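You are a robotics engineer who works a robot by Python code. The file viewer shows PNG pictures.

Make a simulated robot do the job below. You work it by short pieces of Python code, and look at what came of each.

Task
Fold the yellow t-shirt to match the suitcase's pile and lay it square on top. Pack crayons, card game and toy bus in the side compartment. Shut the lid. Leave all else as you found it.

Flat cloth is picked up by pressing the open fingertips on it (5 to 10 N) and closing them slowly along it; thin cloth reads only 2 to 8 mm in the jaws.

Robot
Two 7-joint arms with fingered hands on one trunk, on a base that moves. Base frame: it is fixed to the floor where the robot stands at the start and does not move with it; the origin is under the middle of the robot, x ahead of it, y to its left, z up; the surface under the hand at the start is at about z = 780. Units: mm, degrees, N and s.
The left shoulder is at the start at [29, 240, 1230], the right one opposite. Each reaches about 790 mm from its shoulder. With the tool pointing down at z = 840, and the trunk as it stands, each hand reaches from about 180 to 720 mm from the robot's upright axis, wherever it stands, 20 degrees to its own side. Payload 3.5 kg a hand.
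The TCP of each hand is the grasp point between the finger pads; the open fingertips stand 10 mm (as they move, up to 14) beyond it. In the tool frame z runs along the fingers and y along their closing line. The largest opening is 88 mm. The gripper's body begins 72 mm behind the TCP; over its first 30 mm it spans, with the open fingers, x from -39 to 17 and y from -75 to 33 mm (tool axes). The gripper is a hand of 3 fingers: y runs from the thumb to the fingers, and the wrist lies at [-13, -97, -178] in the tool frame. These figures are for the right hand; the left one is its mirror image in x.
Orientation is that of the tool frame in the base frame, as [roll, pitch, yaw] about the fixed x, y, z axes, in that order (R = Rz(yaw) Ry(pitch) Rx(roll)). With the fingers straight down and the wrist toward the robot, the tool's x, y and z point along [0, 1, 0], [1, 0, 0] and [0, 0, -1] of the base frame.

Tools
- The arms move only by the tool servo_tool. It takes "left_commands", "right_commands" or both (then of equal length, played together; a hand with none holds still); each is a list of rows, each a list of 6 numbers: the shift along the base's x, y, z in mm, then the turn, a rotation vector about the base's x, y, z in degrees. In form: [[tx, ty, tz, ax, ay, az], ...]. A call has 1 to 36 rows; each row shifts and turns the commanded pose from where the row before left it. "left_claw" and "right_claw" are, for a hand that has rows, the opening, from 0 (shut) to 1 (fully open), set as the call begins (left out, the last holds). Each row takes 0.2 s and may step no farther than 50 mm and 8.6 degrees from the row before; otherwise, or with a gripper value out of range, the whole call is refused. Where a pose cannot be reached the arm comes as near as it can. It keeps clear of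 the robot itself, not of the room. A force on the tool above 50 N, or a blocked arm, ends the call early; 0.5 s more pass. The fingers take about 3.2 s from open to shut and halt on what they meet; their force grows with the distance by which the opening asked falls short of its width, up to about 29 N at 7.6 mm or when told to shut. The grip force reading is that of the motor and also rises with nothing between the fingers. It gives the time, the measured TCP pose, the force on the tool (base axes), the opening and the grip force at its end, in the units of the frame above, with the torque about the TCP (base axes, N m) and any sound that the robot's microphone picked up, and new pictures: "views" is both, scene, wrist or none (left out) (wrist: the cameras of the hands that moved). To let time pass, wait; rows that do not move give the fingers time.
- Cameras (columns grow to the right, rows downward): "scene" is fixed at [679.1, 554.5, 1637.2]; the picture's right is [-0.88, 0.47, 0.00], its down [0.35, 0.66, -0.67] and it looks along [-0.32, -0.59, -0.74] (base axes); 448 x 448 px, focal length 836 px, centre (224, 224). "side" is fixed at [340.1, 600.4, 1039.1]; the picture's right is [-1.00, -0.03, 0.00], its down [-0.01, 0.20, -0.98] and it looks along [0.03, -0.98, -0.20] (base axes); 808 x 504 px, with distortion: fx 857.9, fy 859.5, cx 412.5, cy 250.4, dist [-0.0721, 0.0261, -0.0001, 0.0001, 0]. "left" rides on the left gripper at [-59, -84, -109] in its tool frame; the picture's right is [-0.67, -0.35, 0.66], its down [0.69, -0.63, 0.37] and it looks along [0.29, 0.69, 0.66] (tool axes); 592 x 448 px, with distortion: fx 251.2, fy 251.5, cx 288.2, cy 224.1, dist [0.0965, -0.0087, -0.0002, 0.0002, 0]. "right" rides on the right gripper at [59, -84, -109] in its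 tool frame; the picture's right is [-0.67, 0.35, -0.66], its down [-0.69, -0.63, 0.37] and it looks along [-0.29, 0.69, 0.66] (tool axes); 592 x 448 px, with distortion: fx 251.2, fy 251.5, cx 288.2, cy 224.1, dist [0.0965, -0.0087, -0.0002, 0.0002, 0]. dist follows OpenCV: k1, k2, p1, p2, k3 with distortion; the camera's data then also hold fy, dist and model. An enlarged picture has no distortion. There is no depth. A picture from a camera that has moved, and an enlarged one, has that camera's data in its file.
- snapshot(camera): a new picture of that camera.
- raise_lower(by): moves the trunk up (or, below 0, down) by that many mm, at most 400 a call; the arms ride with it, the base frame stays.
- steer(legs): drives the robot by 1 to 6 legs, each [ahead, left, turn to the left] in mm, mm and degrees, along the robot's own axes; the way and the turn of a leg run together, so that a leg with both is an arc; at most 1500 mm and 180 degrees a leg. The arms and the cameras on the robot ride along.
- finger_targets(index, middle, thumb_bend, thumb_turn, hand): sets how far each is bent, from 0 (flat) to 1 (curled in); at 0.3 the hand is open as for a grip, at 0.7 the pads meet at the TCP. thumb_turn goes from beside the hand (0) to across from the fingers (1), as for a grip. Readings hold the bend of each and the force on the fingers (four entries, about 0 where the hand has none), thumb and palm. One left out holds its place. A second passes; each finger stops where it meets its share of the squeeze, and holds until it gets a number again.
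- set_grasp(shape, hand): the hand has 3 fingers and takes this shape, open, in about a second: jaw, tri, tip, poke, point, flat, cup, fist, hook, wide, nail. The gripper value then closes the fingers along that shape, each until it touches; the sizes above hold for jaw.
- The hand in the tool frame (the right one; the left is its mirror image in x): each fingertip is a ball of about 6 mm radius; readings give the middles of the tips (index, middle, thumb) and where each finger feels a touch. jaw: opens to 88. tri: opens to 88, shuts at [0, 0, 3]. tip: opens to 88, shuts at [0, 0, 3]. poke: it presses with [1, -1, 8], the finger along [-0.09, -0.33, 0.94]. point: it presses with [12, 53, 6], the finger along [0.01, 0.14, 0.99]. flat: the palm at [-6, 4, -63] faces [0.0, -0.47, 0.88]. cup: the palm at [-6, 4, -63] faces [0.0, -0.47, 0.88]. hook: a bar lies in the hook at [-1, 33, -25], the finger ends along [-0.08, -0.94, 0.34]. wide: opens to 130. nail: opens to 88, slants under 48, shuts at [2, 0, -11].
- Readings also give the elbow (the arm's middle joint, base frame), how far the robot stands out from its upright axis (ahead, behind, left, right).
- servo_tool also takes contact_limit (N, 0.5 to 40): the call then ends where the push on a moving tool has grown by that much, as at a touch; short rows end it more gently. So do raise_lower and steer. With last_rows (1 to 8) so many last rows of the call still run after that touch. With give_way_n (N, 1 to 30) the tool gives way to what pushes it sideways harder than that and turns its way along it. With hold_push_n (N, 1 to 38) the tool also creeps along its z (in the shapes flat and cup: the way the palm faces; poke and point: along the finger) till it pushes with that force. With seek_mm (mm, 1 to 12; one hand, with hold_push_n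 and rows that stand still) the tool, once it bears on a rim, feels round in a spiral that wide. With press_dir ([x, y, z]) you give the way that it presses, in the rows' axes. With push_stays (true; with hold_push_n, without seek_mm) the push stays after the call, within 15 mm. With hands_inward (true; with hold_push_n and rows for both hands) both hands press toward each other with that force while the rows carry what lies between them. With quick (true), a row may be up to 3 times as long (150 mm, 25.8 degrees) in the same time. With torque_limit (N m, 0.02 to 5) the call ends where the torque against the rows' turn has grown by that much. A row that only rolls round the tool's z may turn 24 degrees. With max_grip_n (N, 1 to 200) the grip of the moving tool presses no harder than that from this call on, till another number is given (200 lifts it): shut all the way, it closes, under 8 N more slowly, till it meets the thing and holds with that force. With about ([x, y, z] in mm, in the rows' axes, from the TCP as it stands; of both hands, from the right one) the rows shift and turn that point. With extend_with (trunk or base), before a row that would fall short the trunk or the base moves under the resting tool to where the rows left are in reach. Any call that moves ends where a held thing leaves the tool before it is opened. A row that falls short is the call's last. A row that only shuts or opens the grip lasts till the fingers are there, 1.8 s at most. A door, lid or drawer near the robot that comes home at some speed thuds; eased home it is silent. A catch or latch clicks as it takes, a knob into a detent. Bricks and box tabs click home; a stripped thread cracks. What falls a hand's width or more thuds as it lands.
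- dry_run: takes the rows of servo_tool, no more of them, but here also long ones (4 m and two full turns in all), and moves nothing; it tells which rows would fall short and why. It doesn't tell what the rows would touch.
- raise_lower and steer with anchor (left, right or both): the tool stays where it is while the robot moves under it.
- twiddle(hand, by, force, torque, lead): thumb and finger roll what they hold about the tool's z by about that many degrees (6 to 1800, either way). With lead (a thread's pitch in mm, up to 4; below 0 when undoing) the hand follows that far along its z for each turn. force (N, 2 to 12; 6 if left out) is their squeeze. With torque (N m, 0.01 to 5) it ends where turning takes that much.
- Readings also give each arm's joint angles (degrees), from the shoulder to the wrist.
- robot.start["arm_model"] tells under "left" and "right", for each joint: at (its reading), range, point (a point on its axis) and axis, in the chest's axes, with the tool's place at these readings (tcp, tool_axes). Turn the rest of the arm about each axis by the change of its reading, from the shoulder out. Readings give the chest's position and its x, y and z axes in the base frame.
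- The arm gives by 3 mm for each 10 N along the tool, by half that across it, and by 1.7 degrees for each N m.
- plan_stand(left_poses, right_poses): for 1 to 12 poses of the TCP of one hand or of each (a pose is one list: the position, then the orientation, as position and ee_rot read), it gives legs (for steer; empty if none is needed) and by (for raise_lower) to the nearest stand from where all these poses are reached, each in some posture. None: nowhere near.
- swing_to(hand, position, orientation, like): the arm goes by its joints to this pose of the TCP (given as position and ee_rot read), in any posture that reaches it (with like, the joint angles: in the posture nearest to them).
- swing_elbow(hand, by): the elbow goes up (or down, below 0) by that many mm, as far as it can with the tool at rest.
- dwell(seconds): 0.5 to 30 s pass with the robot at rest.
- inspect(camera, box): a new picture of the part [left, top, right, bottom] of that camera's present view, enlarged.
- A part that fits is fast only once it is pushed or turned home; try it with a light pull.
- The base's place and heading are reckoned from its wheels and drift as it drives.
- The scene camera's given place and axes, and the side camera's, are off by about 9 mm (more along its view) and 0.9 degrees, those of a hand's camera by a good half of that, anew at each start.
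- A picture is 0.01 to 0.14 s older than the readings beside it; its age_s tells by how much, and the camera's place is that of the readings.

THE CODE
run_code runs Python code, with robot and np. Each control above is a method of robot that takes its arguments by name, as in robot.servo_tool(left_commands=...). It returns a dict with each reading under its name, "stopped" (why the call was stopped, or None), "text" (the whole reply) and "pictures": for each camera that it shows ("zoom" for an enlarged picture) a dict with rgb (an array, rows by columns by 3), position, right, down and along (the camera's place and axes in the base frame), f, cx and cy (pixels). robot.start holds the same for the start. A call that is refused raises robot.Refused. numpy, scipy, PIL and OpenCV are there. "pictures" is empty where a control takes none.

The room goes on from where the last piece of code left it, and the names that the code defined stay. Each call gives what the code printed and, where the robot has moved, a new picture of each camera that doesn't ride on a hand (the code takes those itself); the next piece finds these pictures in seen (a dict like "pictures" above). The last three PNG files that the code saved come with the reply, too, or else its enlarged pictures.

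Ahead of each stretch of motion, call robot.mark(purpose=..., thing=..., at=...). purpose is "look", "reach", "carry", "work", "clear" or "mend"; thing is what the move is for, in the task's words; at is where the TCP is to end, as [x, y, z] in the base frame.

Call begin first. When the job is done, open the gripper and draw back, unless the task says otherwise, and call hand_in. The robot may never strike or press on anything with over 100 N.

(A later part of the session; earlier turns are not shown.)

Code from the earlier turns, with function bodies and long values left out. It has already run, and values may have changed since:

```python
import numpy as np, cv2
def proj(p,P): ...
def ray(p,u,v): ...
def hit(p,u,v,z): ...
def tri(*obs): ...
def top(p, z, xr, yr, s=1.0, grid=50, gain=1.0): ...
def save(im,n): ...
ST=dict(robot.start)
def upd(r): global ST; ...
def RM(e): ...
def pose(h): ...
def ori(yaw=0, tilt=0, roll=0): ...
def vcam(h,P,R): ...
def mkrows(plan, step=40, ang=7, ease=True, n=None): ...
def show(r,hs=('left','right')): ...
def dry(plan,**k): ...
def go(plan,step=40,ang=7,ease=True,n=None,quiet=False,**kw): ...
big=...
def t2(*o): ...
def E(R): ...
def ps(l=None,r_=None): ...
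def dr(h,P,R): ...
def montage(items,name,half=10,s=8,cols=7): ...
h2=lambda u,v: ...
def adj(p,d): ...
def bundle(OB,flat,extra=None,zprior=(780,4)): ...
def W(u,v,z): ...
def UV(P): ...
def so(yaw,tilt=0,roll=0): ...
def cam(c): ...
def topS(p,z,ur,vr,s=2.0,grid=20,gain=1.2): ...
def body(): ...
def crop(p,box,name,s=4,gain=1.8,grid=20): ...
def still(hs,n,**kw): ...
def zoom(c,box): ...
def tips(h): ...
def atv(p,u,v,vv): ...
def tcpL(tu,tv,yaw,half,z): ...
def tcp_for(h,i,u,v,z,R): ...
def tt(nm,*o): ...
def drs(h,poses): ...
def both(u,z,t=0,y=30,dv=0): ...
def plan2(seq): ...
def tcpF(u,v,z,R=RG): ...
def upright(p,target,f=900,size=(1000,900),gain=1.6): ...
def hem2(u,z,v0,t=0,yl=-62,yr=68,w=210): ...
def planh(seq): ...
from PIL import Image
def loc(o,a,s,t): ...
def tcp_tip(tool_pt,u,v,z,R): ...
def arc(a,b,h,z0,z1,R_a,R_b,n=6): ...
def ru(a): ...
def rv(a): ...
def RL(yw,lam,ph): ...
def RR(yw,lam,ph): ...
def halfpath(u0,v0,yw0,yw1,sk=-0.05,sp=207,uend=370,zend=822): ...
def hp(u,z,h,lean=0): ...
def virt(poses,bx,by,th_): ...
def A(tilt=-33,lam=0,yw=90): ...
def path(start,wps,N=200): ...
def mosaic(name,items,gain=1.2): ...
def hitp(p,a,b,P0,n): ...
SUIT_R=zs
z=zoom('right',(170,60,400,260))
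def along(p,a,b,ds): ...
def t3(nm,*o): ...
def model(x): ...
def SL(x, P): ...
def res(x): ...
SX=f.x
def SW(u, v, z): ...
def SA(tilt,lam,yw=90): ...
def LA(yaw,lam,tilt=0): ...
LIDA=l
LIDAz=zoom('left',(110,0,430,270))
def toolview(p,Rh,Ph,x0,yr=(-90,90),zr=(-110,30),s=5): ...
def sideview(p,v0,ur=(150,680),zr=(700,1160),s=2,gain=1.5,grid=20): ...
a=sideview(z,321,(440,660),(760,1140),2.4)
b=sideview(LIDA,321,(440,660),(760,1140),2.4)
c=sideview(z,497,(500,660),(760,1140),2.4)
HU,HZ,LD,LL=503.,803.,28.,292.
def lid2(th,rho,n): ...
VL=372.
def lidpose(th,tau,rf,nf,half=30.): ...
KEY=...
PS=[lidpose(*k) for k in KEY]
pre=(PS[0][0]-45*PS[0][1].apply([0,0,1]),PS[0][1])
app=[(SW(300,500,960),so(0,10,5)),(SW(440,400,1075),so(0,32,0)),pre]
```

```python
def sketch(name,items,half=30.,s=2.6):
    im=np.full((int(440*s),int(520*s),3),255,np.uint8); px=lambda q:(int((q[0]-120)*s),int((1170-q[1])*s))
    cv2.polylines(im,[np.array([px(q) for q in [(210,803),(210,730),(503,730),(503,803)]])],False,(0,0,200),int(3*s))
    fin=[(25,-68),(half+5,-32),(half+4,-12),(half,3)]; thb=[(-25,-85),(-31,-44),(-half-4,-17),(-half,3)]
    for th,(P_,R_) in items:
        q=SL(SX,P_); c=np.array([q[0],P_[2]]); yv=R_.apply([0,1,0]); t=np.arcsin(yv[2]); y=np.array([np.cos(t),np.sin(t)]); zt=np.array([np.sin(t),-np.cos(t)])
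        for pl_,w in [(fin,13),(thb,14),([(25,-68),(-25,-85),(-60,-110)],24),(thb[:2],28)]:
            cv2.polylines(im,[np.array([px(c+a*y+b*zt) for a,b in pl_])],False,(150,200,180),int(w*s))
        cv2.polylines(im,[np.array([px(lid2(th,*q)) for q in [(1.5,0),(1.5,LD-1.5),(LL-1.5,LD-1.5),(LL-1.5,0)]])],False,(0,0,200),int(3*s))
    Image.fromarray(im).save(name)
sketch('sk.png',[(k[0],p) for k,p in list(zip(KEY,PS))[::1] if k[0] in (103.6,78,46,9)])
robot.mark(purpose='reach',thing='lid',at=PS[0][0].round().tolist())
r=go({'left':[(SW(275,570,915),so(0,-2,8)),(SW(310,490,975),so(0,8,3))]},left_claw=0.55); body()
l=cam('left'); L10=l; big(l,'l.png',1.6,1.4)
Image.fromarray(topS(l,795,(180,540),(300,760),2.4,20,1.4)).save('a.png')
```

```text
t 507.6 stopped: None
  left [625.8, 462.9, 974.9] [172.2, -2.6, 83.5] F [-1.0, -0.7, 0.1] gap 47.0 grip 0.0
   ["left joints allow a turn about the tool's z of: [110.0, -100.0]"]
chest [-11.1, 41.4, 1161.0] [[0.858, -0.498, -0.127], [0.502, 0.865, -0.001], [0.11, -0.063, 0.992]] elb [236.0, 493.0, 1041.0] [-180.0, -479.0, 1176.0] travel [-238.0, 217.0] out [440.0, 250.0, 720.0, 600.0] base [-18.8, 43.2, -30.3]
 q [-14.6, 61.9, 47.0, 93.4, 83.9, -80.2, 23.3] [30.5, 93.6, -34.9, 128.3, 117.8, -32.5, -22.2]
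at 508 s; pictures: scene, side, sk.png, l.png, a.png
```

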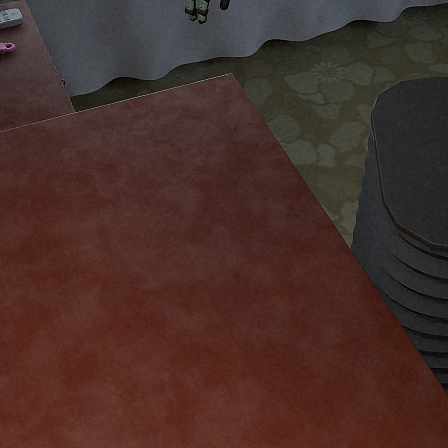

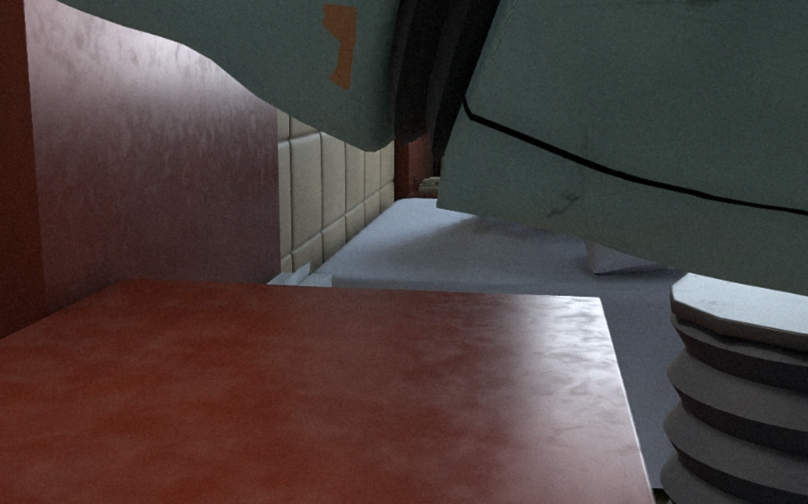

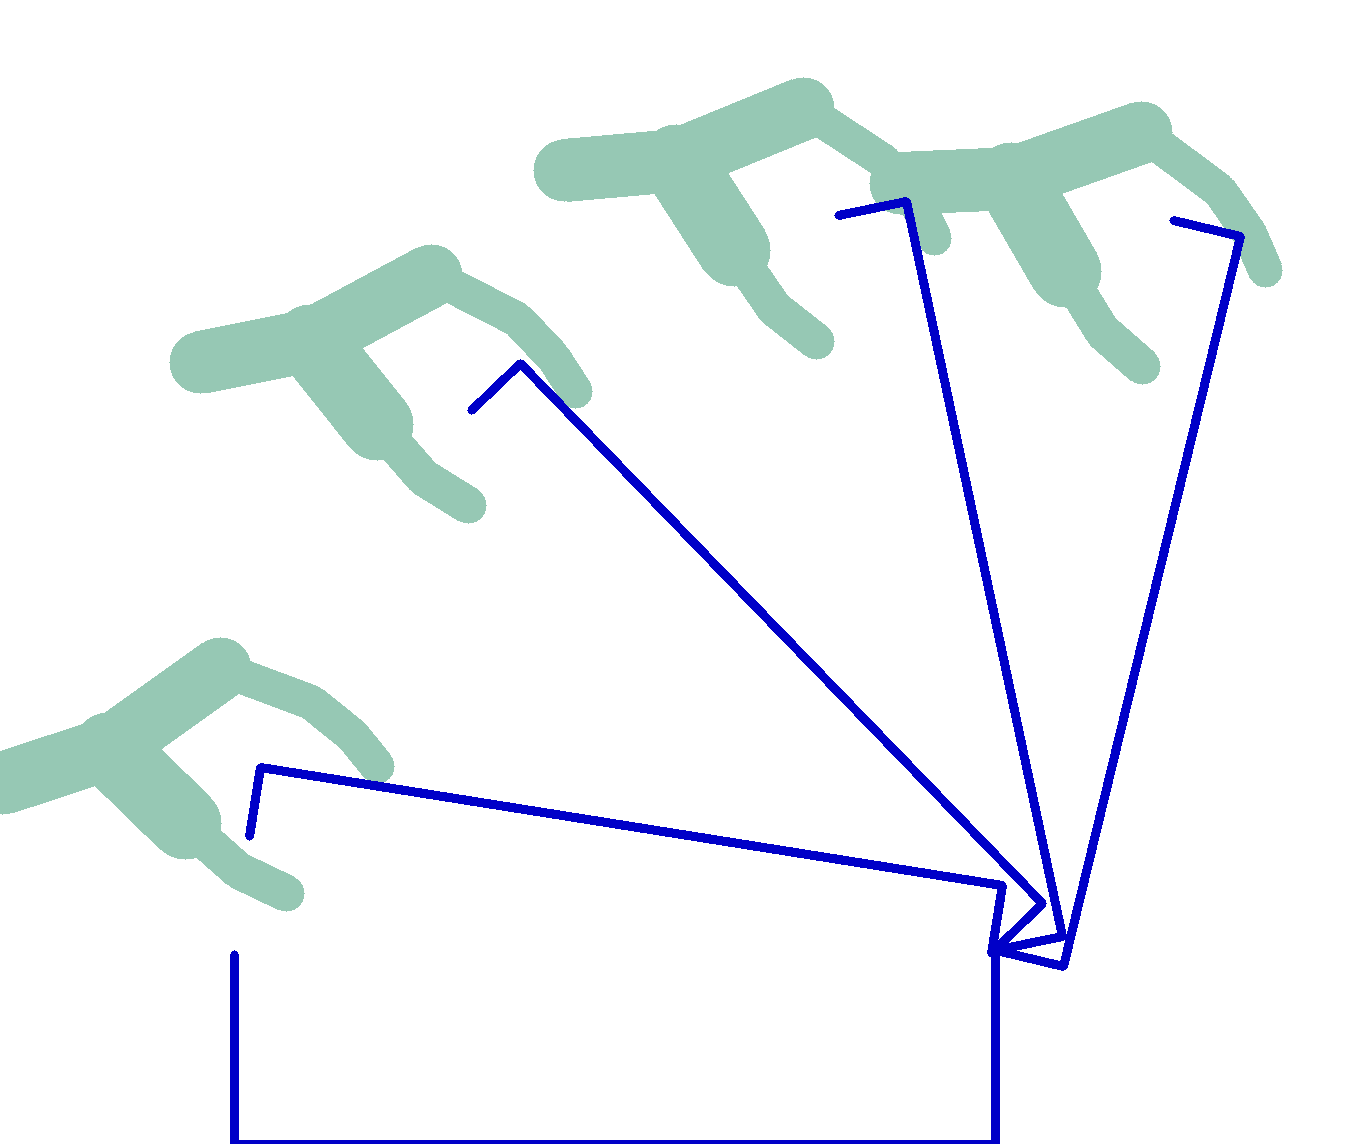

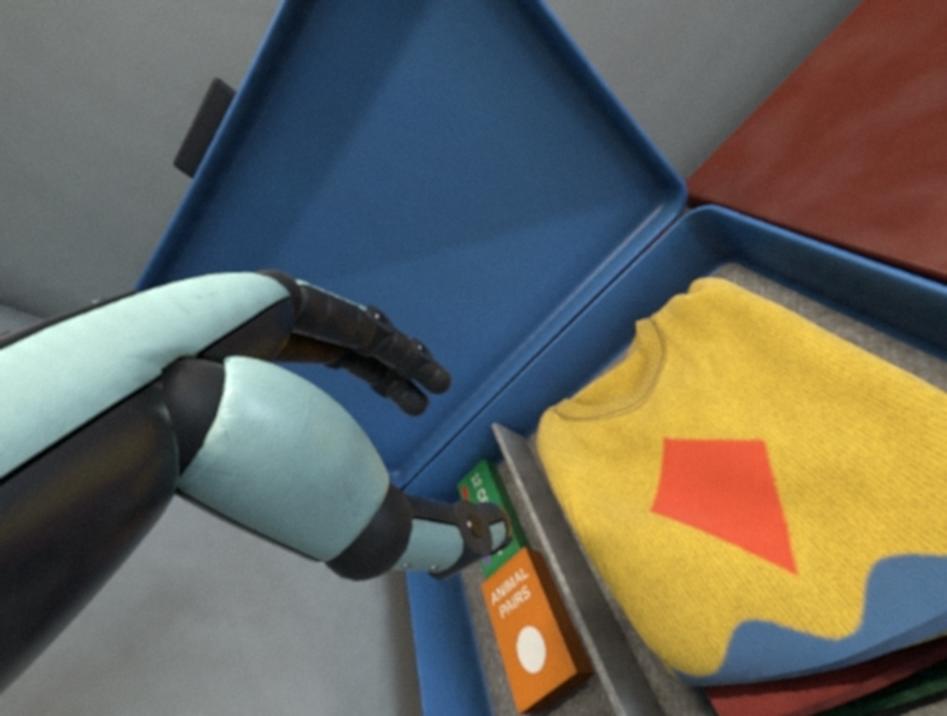

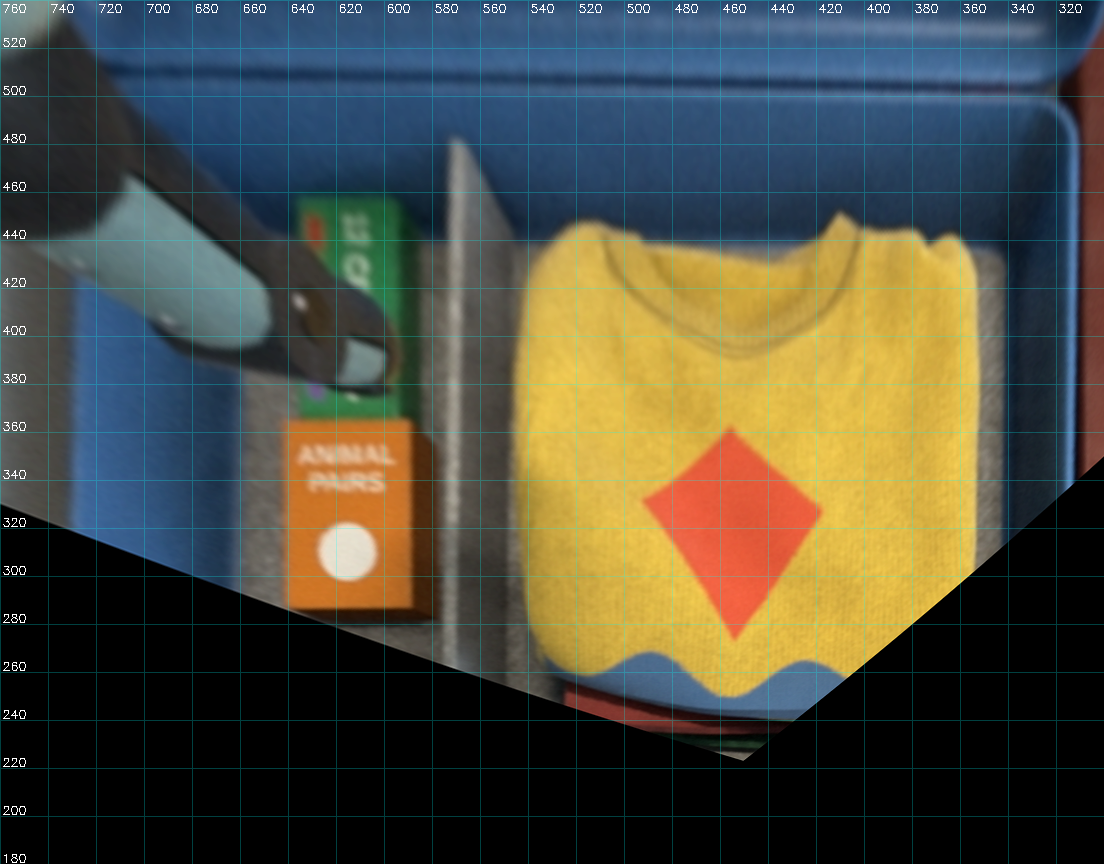

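```python
def fpose(fu,fz,tau,half=30.):
    t=np.radians(tau); y=np.array([np.cos(t),np.sin(t)]); zt=np.array([np.sin(t),-np.cos(t)]); c=np.array([fu,fz])-half*y-3*zt
    return SW(c[0],VL,c[1]),so(SX[4],tau,0)
pl={'left':[(SW(420,410,1060),so(0,28,0)),fpose(545,1108,38)]}
print(drs('left',pl['left']+[fpose(618,1098,38),fpose(614,1064,38)]))
r=go(pl); body(); print(ST['left_fingertips'])
l=cam('left'); L11=l; big(l,'l.png',1.6,1.4)
Image.fromarray(np.hstack([sideview(l,321,(440,660),(900,1160),3),sideview(l,493,(500,660),(900,1160),3)])).save('a.png')
```

```text
every row is in reach
t 510.3 stopped: None
  left [819.1, 319.1, 1091.4] [141.9, -0.2, 82.6] F [2.2, -2.2, 3.2] gap 47.0 grip 0.1
   ["left joints allow a turn about the tool's z of: [70.0, -130.0]"]
chest [-10.2, 40.6, 1160.7] [[0.858, -0.498, -0.128], [0.502, 0.865, -0.0], [0.111, -0.064, 0.992]] elb [377.0, 393.0, 1050.0] [-180.0, -479.0, 1176.0] travel [-238.0, 217.0] out [620.0, 250.0, 690.0, 600.0] base [-18.8, 43.2, -30.3]
 q [29.3, 62.4, 20.2, 74.9, 55.4, -51.7, 20.5] [30.4, 93.9, -34.8, 128.4, 117.8, -32.4, -22.3]
[[-5.4, 30.3, 3.9], [9.2, 30.2, 2.9], [0.5, -30.6, 1.1]]
at 510 s; pictures: scene, side, l.png, a.png
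```

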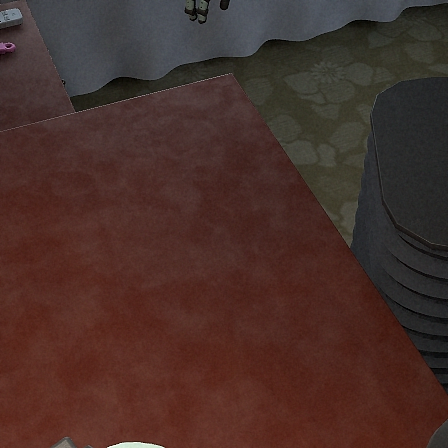

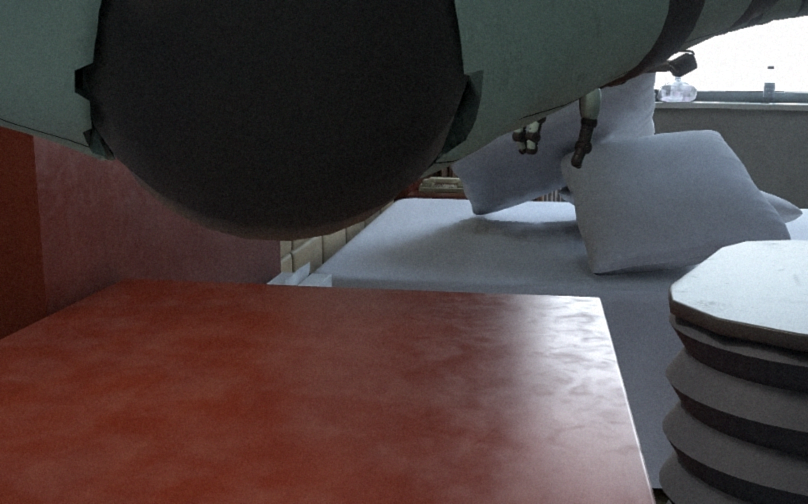

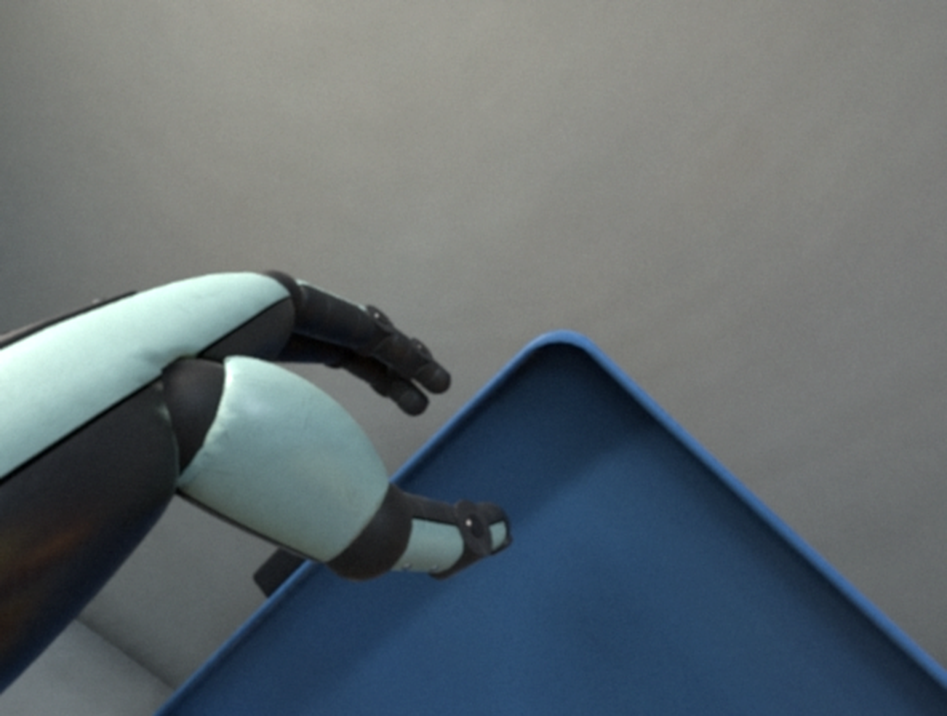

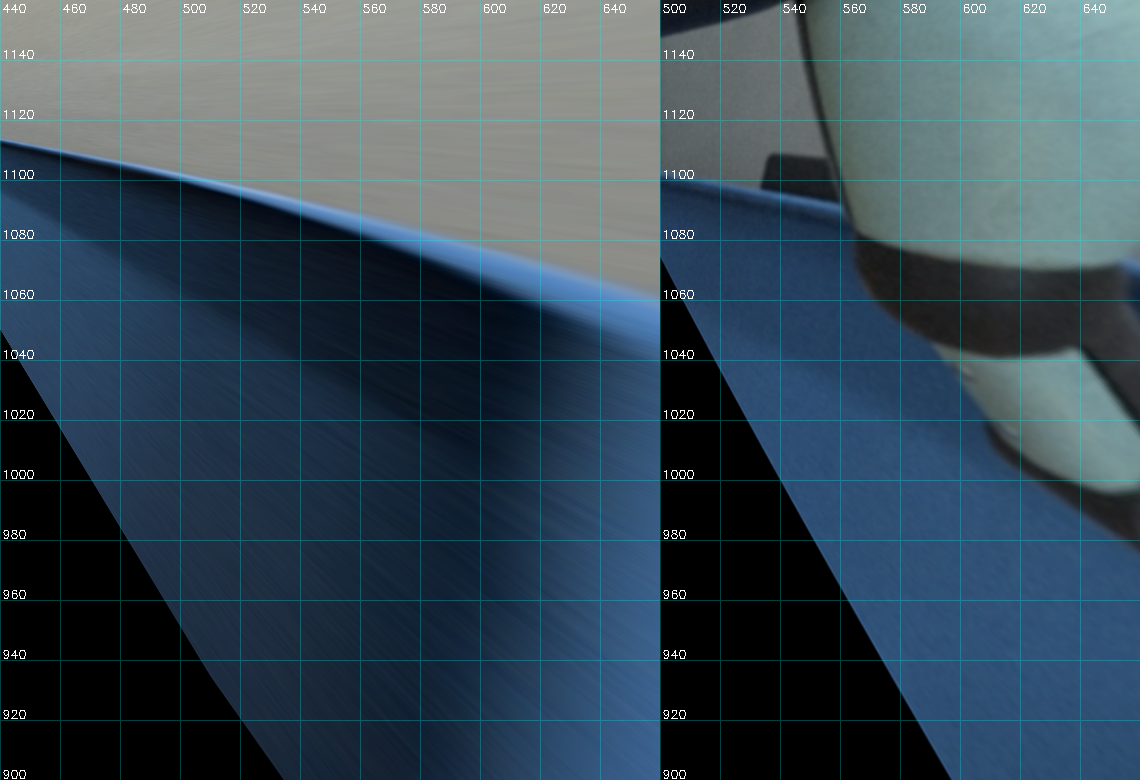

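```python
def overlay(p,th,s=1.6,gain=1.5):
    im=cv2.resize(np.clip(p['rgb']*gain,0,255).astype(np.uint8),None,fx=s,fy=s,interpolation=cv2.INTER_CUBIC)
    def ln(a,b,c):
        q=proj(p,np.linspace(a,b,40)); q=q[~np.isnan(q).any(1)]
        if len(q)>1: cv2.polylines(im,[np.clip((q+0.5)*s,-5000,5000).astype(np.int32)],False,c,1,cv2.LINE_AA)
    def Pt(rho,n,v): q=lid2(th,rho,n); return SW(q[0],v,q[1])
    for n,c in [(0,(255,255,0)),(LD,(255,80,80))]:
        C=[Pt(0,n,320.5),Pt(LL,n,320.5),Pt(LL,n,723),Pt(0,n,723)]
        for i in range(4): ln(C[i],C[(i+1)%4],c)
    C=[SW(210,320.5,803),SW(502,320.5,803),SW(502,723,803),SW(210,723,803)]
    for i in range(4): ln(C[i],C[(i+1)%4],(0,255,0))
    return im
Image.fromarray(np.hstack([overlay(L10,103.6,1.4),overlay(L11,103.6,1.4)])).save('a.png')
```

```text
at 510 s; pictures: a.png
```

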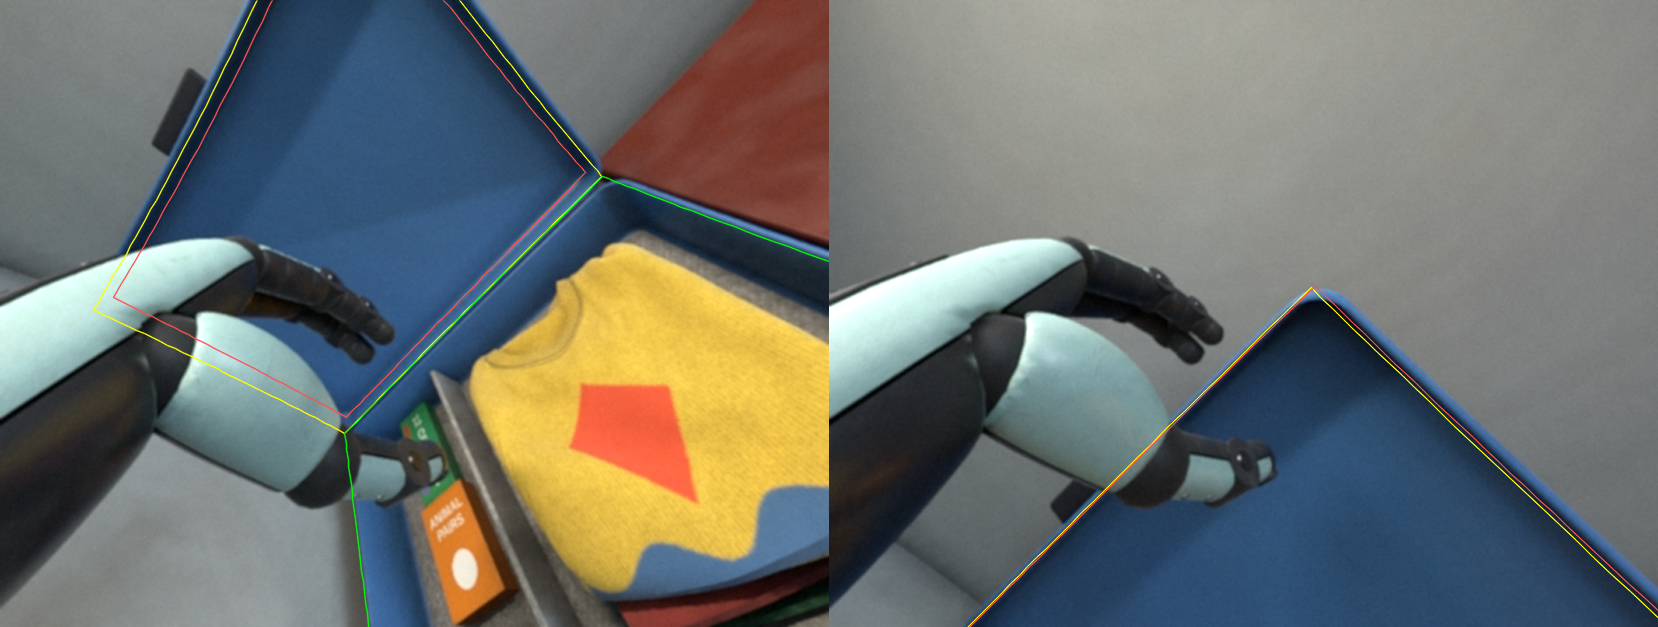

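```python
def ray2(p,a,b):
    d=ray(p,a,b); return p['position'][:2],d[:2]/np.linalg.norm(d[:2])
Ls=[ray2(L11,80/1.6,620/1.6),ray2(L11,170/1.6,686/1.6),ray2(z,978/2,73/2),ray2(z,1058/2,2/2),ray2(SUIT_R,938/2,277/2)]
M=np.zeros((2,2)); b=np.zeros(2)
for o,d in Ls:
    Q=np.eye(2)-np.outer(d,d); M+=Q; b+=Q@o; print(o.round(),np.degrees(np.arctan2(d[1],d[0])).round(1))
X=np.linalg.solve(M,b); print(X,UV(np.r_[X,0]),SL(SX,np.r_[X,0]))
for q in [(843,362),(695,243)]:
    print([UV(hit(LIDA,q[0]/2,q[1]/2,zz_)) for zz_ in (720,)])
```

```text
[682. 271.] 54.0
[682. 271.] 54.1
[ 300. -289.] 54.4
[ 300. -289.] 54.4
[ 286. -157.] 49.9
[972.25372377 659.81793124] [631.6 725.2] [628.34140386 729.54467692]
[array([622.1, 317. ])]
[array([622.1, 508.3])]
at 510 s; pictures: none, as the robot has not moved
```

```python
im=Image.fromarray(np.clip(L10['rgb'][150:260,0:120]*2.0,0,255).astype(np.uint8)).resize((960,880),Image.LANCZOS); im.save('a.png')
for q in [(2,305),(40,317)]:
    o,d=ray2(L10,q[0]/1.6,q[1]/1.6); print(o.round(),np.degrees(np.arctan2(d[1],d[0])).round(1))
o1,d1=ray2(L10,20/1.6,311/1.6); o2,d2=ray2(L11,125/1.6,653/1.6)
t=np.linalg.solve(np.c_[d1,-d2],o2-o1); X=o1+t[0]*d1; print(X,UV(np.r_[X,0]),SL(SX,np.r_[X,0]))
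```

```text
[523. 404.] 31.9
[523. 404.] 31.8
[990.03161727 695.52005485] [645.2 762.6] [641.40738507 767.22723606]
at 510 s; pictures: a.png
```

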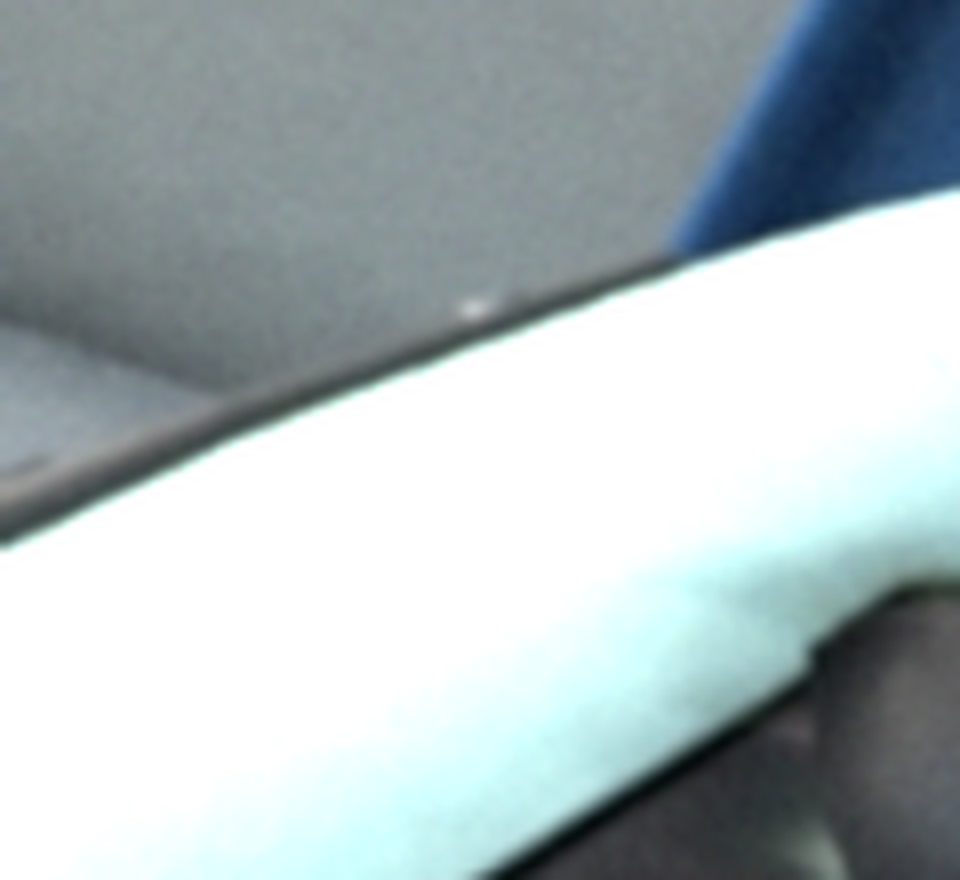

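```python
r=go({'left':[fpose(600,1102,38)]},step=25,quiet=True)
if not r['stopped']:
    r=go({'left':[fpose(615,1092,38),fpose(615,1066,38)]},step=8,ease=False,contact_limit=6)
body(); print([k for k in ST if 'left' in k]); 
for k in ST:
    if 'left' in k and ('touch' in k or 'finger' in k): print(k,ST[k])
l=cam('left'); L12=l; Image.fromarray(overlay(l,103.6)).save('l.png')
```

```text
t 513.9 stopped: None
  left [888.3, 310.3, 1050.2] [142.1, 0.3, 82.6] F [-0.2, -1.7, 2.5] gap 47.0 grip 0.0
   ["left joints allow a turn about the tool's z of: [0.0, -80.0]"]
chest [-9.9, 40.6, 1160.7] [[0.858, -0.498, -0.128], [0.502, 0.865, -0.0], [0.111, -0.064, 0.992]] elb [422.0, 335.0, 1077.0] [-180.0, -479.0, 1177.0] travel [-238.0, 217.0] out [690.0, 250.0, 710.0, 600.0] base [-18.8, 43.2, -30.3]
 q [47.8, 59.0, 10.0, 45.3, 59.3, -36.6, -2.5] [30.3, 93.9, -34.8, 128.5, 117.8, -32.3, -22.3]
['left_position', 'left_ee_rot', 'left_ft_force', 'left_wrist_torque', 'left_finger_gap', 'left_finger_force', 'left_shape', 'left_bend', 'left_finger forces', 'left_fingertips', 'left_joint angles', 'left_elbow', 'trunk travel left (down, up)', "left joints allow a turn about the tool's z of", 'left_mean force', 'left_still pressing with', 'left_touch', 'stopped in row 4 (left hand)']
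left_finger_gap 47.0
left_finger_force 0.0
left_finger forces [0.1, 0.0, 0.1, 0.0, 0.0, 0.0]
left_fingertips [[-5.4, 30.3, 3.9], [9.2, 30.2, 2.9], [0.5, -30.6, 1.1]]
left_touch [None, [9.8, 38.2, 0.0], None]
at 514 s; pictures: scene, side, l.png
```

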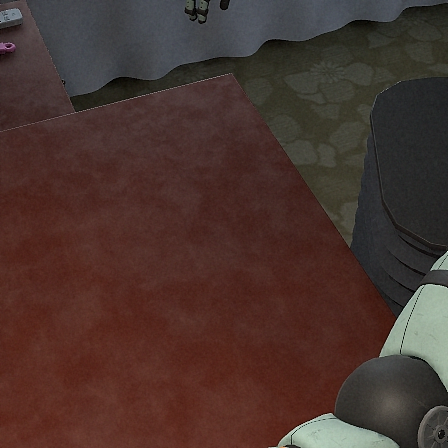

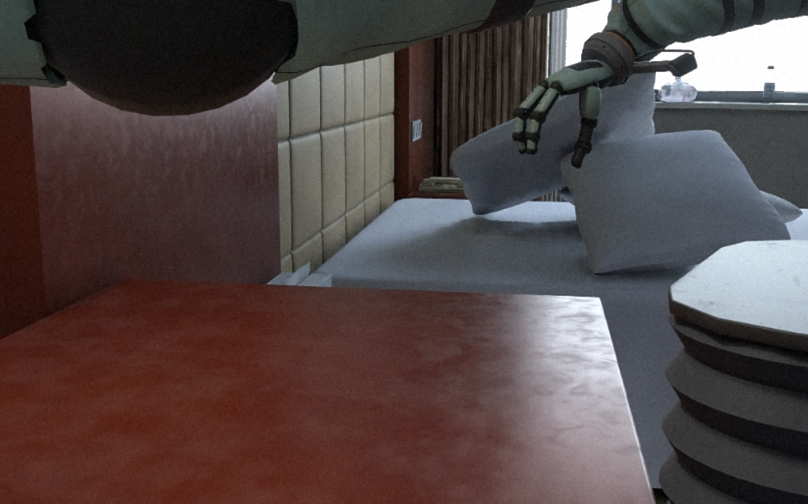

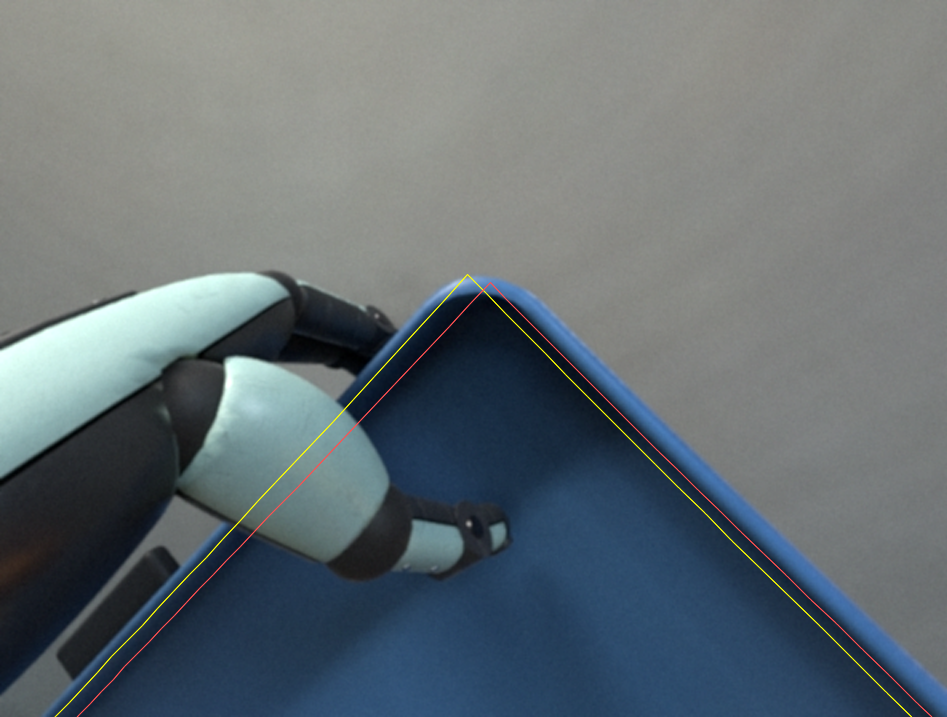

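```python
ST.pop('left_touch',None)
robot.mark(purpose='work',thing='lid',at=SW(225,VL,835).round().tolist())
KEY=[(98,38.5,281,39),(90,39,279,37),(80,41,277,35),(70,43,275,35)]
pl={'left':[lidpose(*k) for k in KEY]}
r=go(pl,step=16); print(r.get('left_touch'),r['left_finger forces'],r['left_fingertips']); body()
l=cam('left'); L13=l; Image.fromarray(overlay(l,70)).save('l.png')
```

```text
t 517.1 stopped: None
  left [717.8, 332.1, 1056.3] [136.9, 0.1, 82.9] F [2.2, -3.5, 1.1] gap 48.3 grip 0.0
   ["left joints allow a turn about the tool's z of: [260.0, -190.0]"]
None [0.0, 0.0, 0.0, 0.0, 0.0, 0.1] [[-5.4, 30.3, 3.9], [9.2, 30.2, 2.9], [0.5, -30.6, 1.1]]
chest [-11.1, 41.0, 1160.7] [[0.858, -0.498, -0.127], [0.502, 0.865, -0.0], [0.11, -0.064, 0.992]] elb [283.0, 434.0, 984.0] [-180.0, -479.0, 1176.0] travel [-238.0, 217.0] out [530.0, 250.0, 650.0, 600.0] base [-18.8, 43.2, -30.3]
 q [3.9, 52.3, 35.0, 103.3, 47.9, -51.0, 29.8] [30.4, 93.8, -34.8, 128.3, 117.8, -32.5, -22.2]
at 517 s; pictures: scene, side, l.png
```

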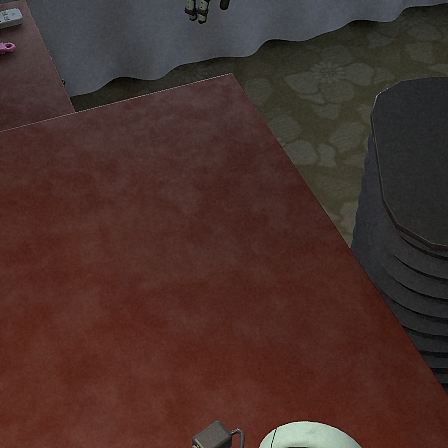

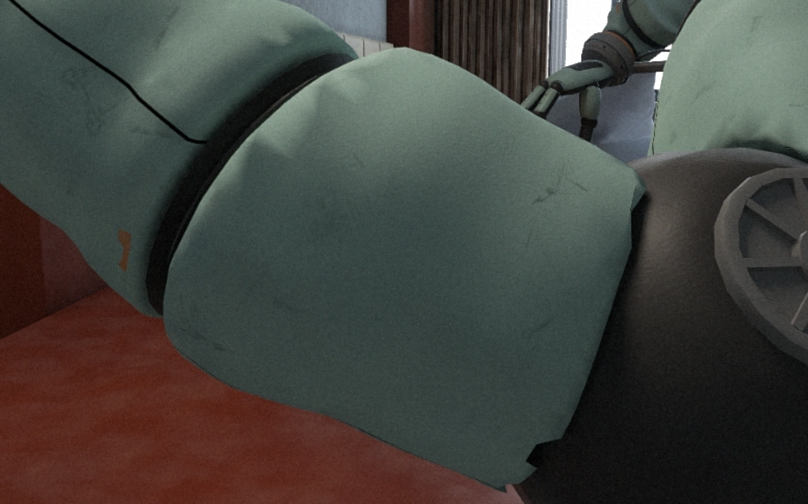

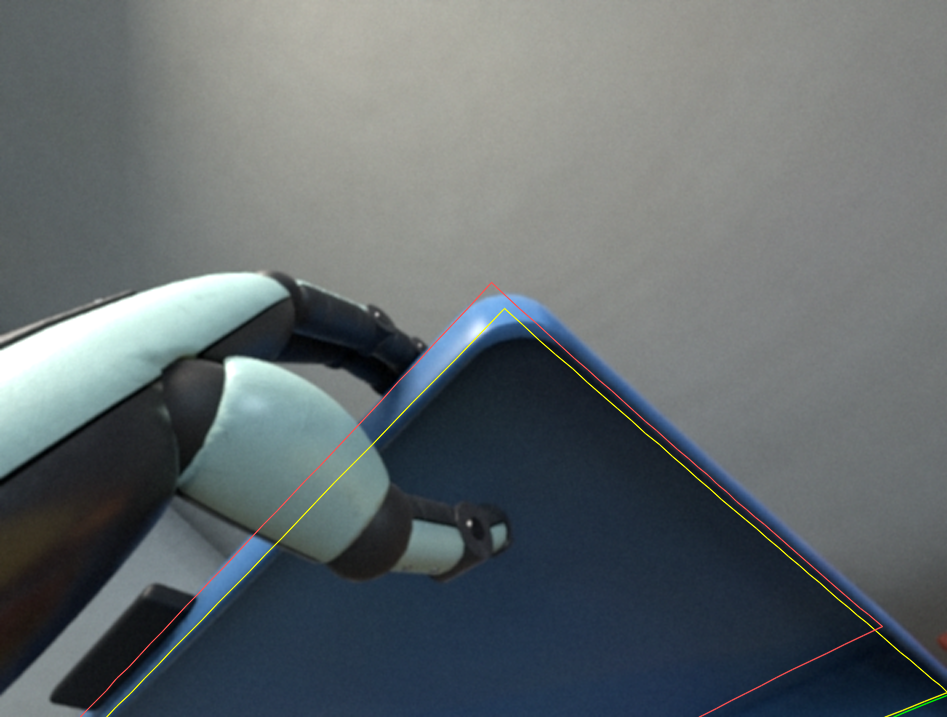

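```python
r=upd(robot.dwell(seconds=0.5)); show(r,['left']); print(r.get('left_touch'),r['left_finger forces'],r['left_fingertips'])
l=cam('left'); Image.fromarray(np.hstack([overlay(l,68,1.4),overlay(l,65,1.4)])).save('l.png')
```

```text
t 518.0 stopped: None
  left [718.1, 332.0, 1056.2] [136.9, 0.1, 82.9] F [1.0, -3.1, 1.0] gap 48.3 grip 0.0
[None, None, [-1.5, -30.3, -35.3]] [0.1, 0.1, 0.0, 0.1, 0.7, 0.1] [[-5.4, 30.3, 3.9], [9.2, 30.2, 2.9], [0.5, -30.6, 1.1]]
at 518 s; pictures: scene, side, l.png
```

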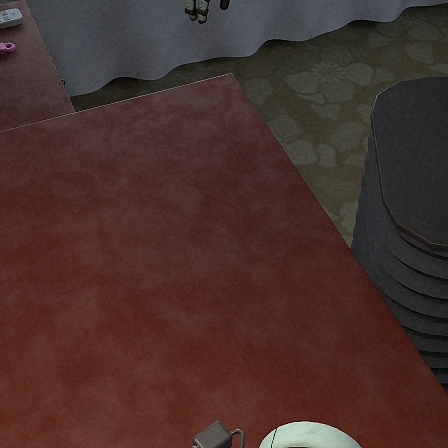

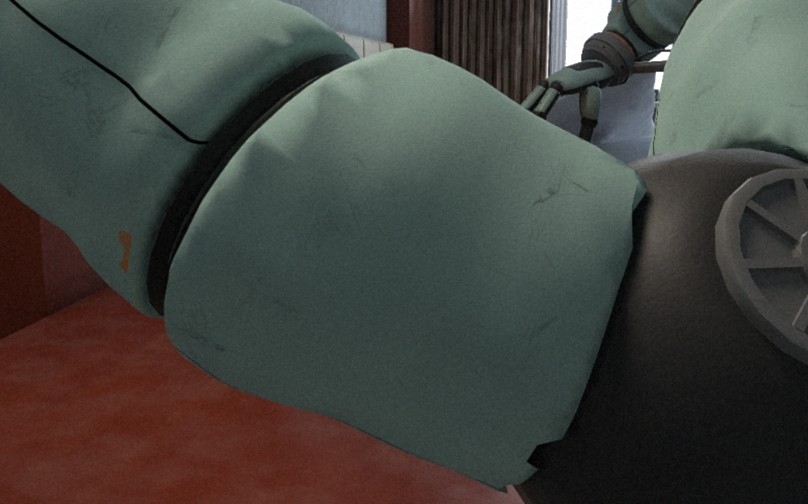

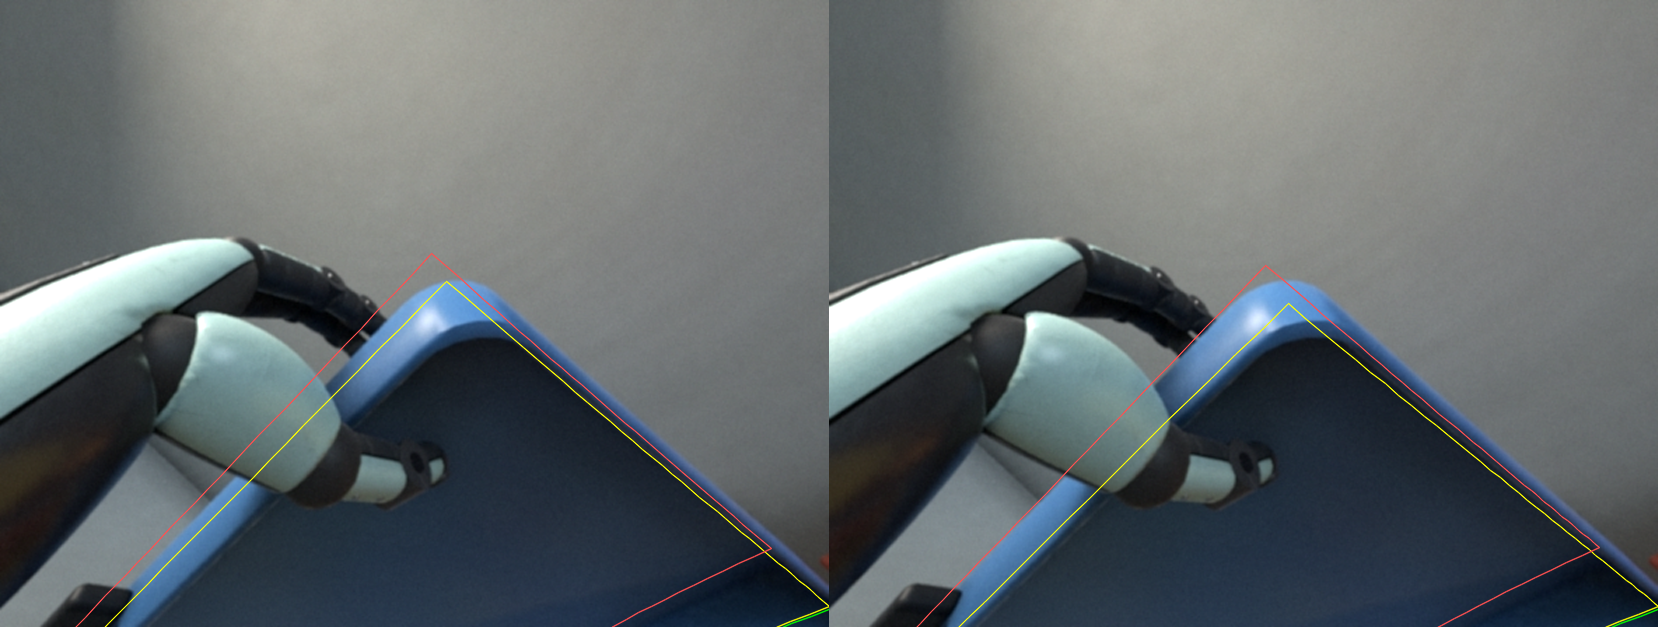

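```python
def edge_now(r):
    P,R=pose('left'); c=P+R.apply(r['left_touch'][2]); q=SL(SX,c); du,dz=HU-q[0],c[2]-HZ
    return round(float(np.hypot(du,dz)),1),round(float(np.degrees(np.arctan2(dz,du))),1),q.round(1),round(float(c[2]),1)
print(edge_now(r)); LE=edge_now(r)[0]
def epose(th,tau,yc,zc):
    e=lid2(th,LE,0); t=np.radians(tau); y=np.array([np.cos(t),np.sin(t)]); zt=np.array([np.sin(t),-np.cos(t)]); c=e-yc*y-zc*zt
    return SW(c[0],VL,c[1]),so(SX[4],tau,0)
KEY=[(52,45,-30,-33),(40,48,-30,-29),(28,51,-29,-24),(17,54,-28,-19),(10,56,-28,-16)]
pl={'left':[epose(*k) for k in KEY]}
for P_,R_ in pl['left']: print(SL(SX,P_).round(),P_[2].round(),vcam('left',P_,R_)['position'].round())
d=dry(pl,step=18)
sketch('sk.png',[(k[0],p) for k,p in zip(KEY,pl['left']) if k[0] in (52,28,10)])
```

```text
(289.6, 63.1, array([372. , 370.2]), 1061.3)
[369. 372.] 1029.0 [ 526.  298. 1048.]
[323. 372.] 992.0 [ 479.  304. 1004.]
[284. 372.] 946.0 [441. 309. 951.]
[258. 372.] 899.0 [414. 312. 897.]
[247. 372.] 868.0 [404. 314. 860.]
every row is in reach
left fingertips at the last pose, as now bent (base frame): [[567.0, 347.0, 890.0], [568.0, 361.0, 890.0], [532.0, 356.0, 840.0]]
at 518 s; pictures: scene, side, sk.png
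```

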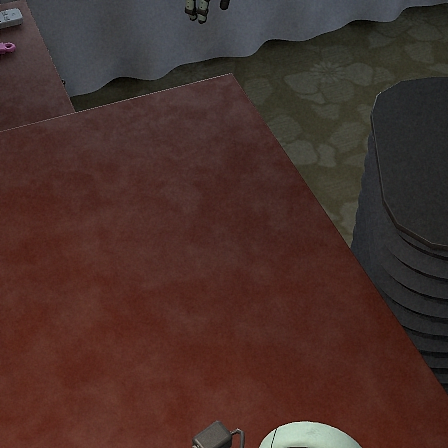

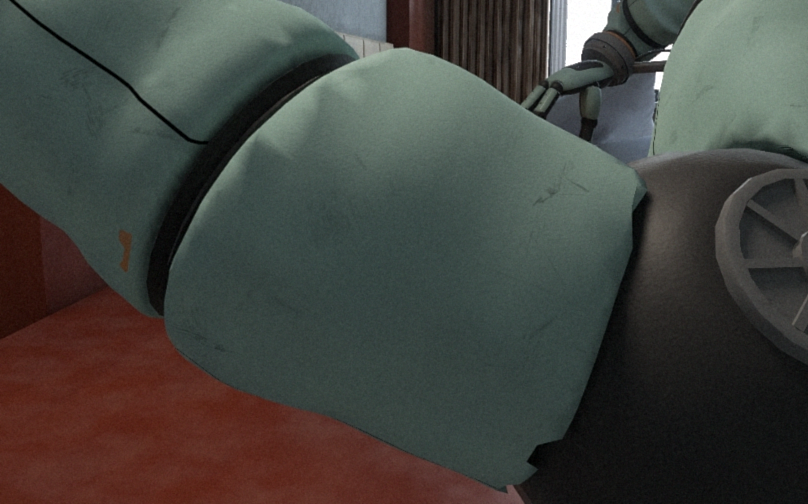

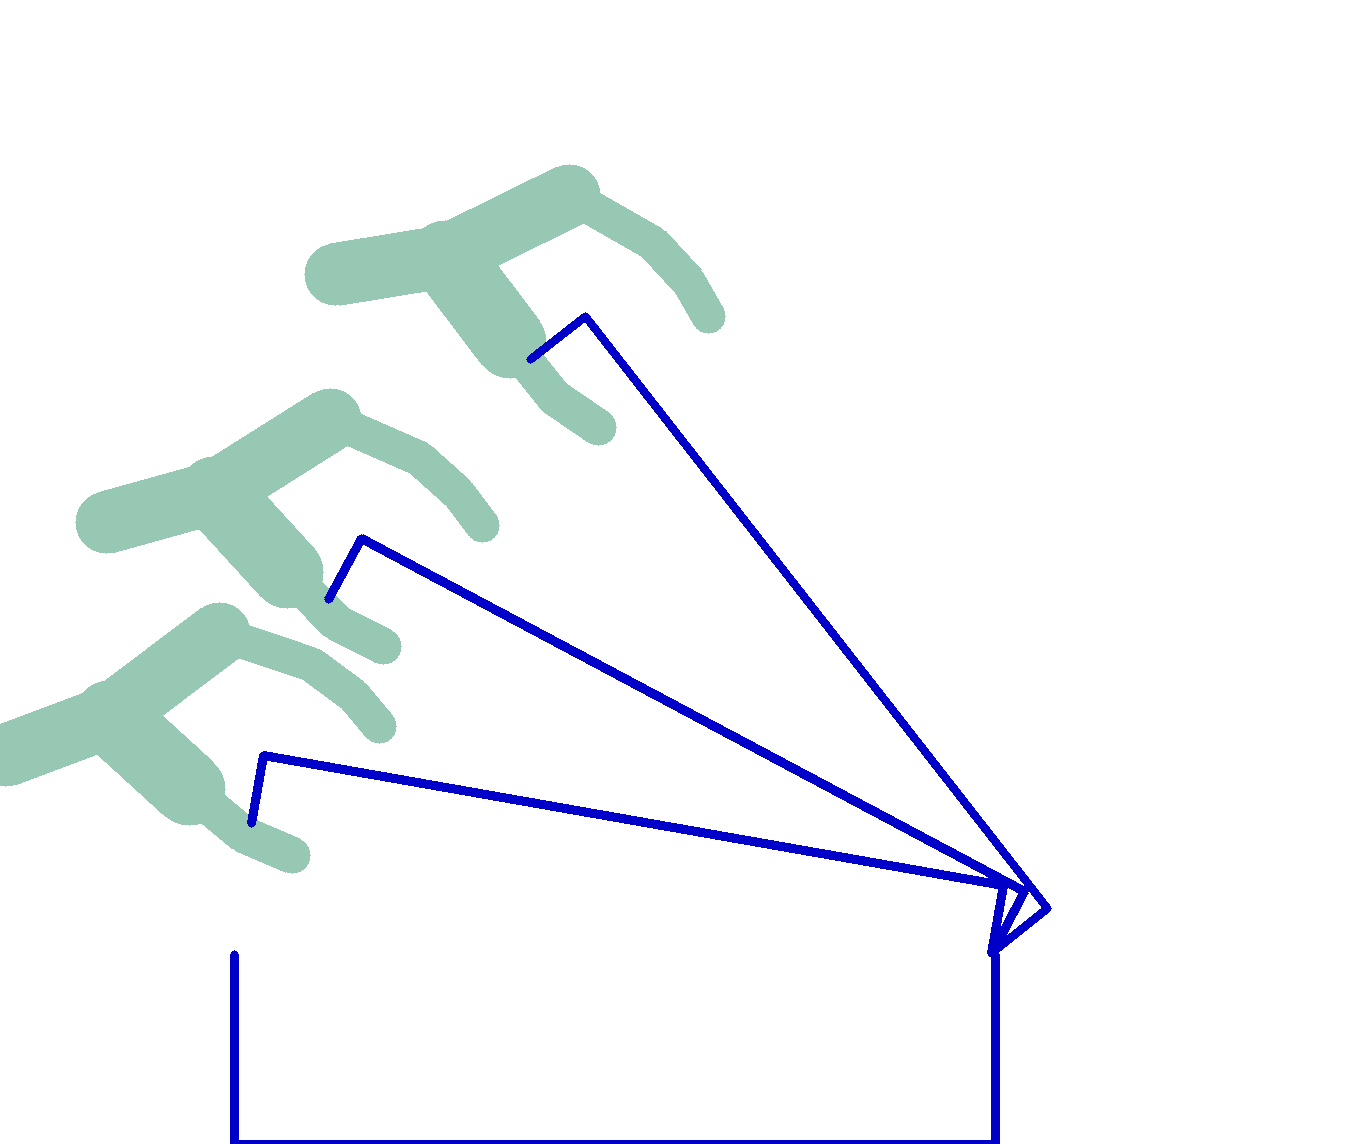

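```python
r=go(pl,step=17); print(r.get('left_touch'),r['left_finger forces'],r['left_fingertips']); body()
if r.get('left_touch') and r['left_touch'][2]: print(edge_now(r))
l=cam('left'); L14=l; Image.fromarray(overlay(l,10)).save('l.png')
z2=zoom('right',(110,0,290,120)); big(z2,'z.png',1.6,1.3)
```

```text
t 522.3 stopped: None
  left [547.3, 353.5, 866.3] [124.0, -0.1, 82.9] F [0.3, -3.2, -0.3] gap 50.0 grip 0.0
   ["left joints allow a turn about the tool's z of: [130.0, -40.0]"]
[None, None, [0.1, -30.1, -25.1]] [0.0, 0.1, 0.0, 0.1, 2.3, 0.1] [[-5.4, 30.3, 3.9], [9.2, 30.2, 2.9], [0.8, -30.9, 3.1]]
chest [-11.8, 41.1, 1160.7] [[0.858, -0.498, -0.127], [0.502, 0.865, -0.0], [0.11, -0.063, 0.992]] elb [64.0, 408.0, 924.0] [-179.0, -479.0, 1175.0] travel [-238.0, 217.0] out [440.0, 250.0, 580.0, 600.0] base [-18.8, 43.2, -30.3]
 q [-27.9, 21.5, 27.3, 110.7, 27.4, 6.5, 3.8] [30.5, 93.6, -34.9, 128.2, 117.8, -32.6, -22.2]
(299.2, 10.1, array([208.4, 371.4]), 855.4)
at 522 s; pictures: scene, side, l.png, z.png
```

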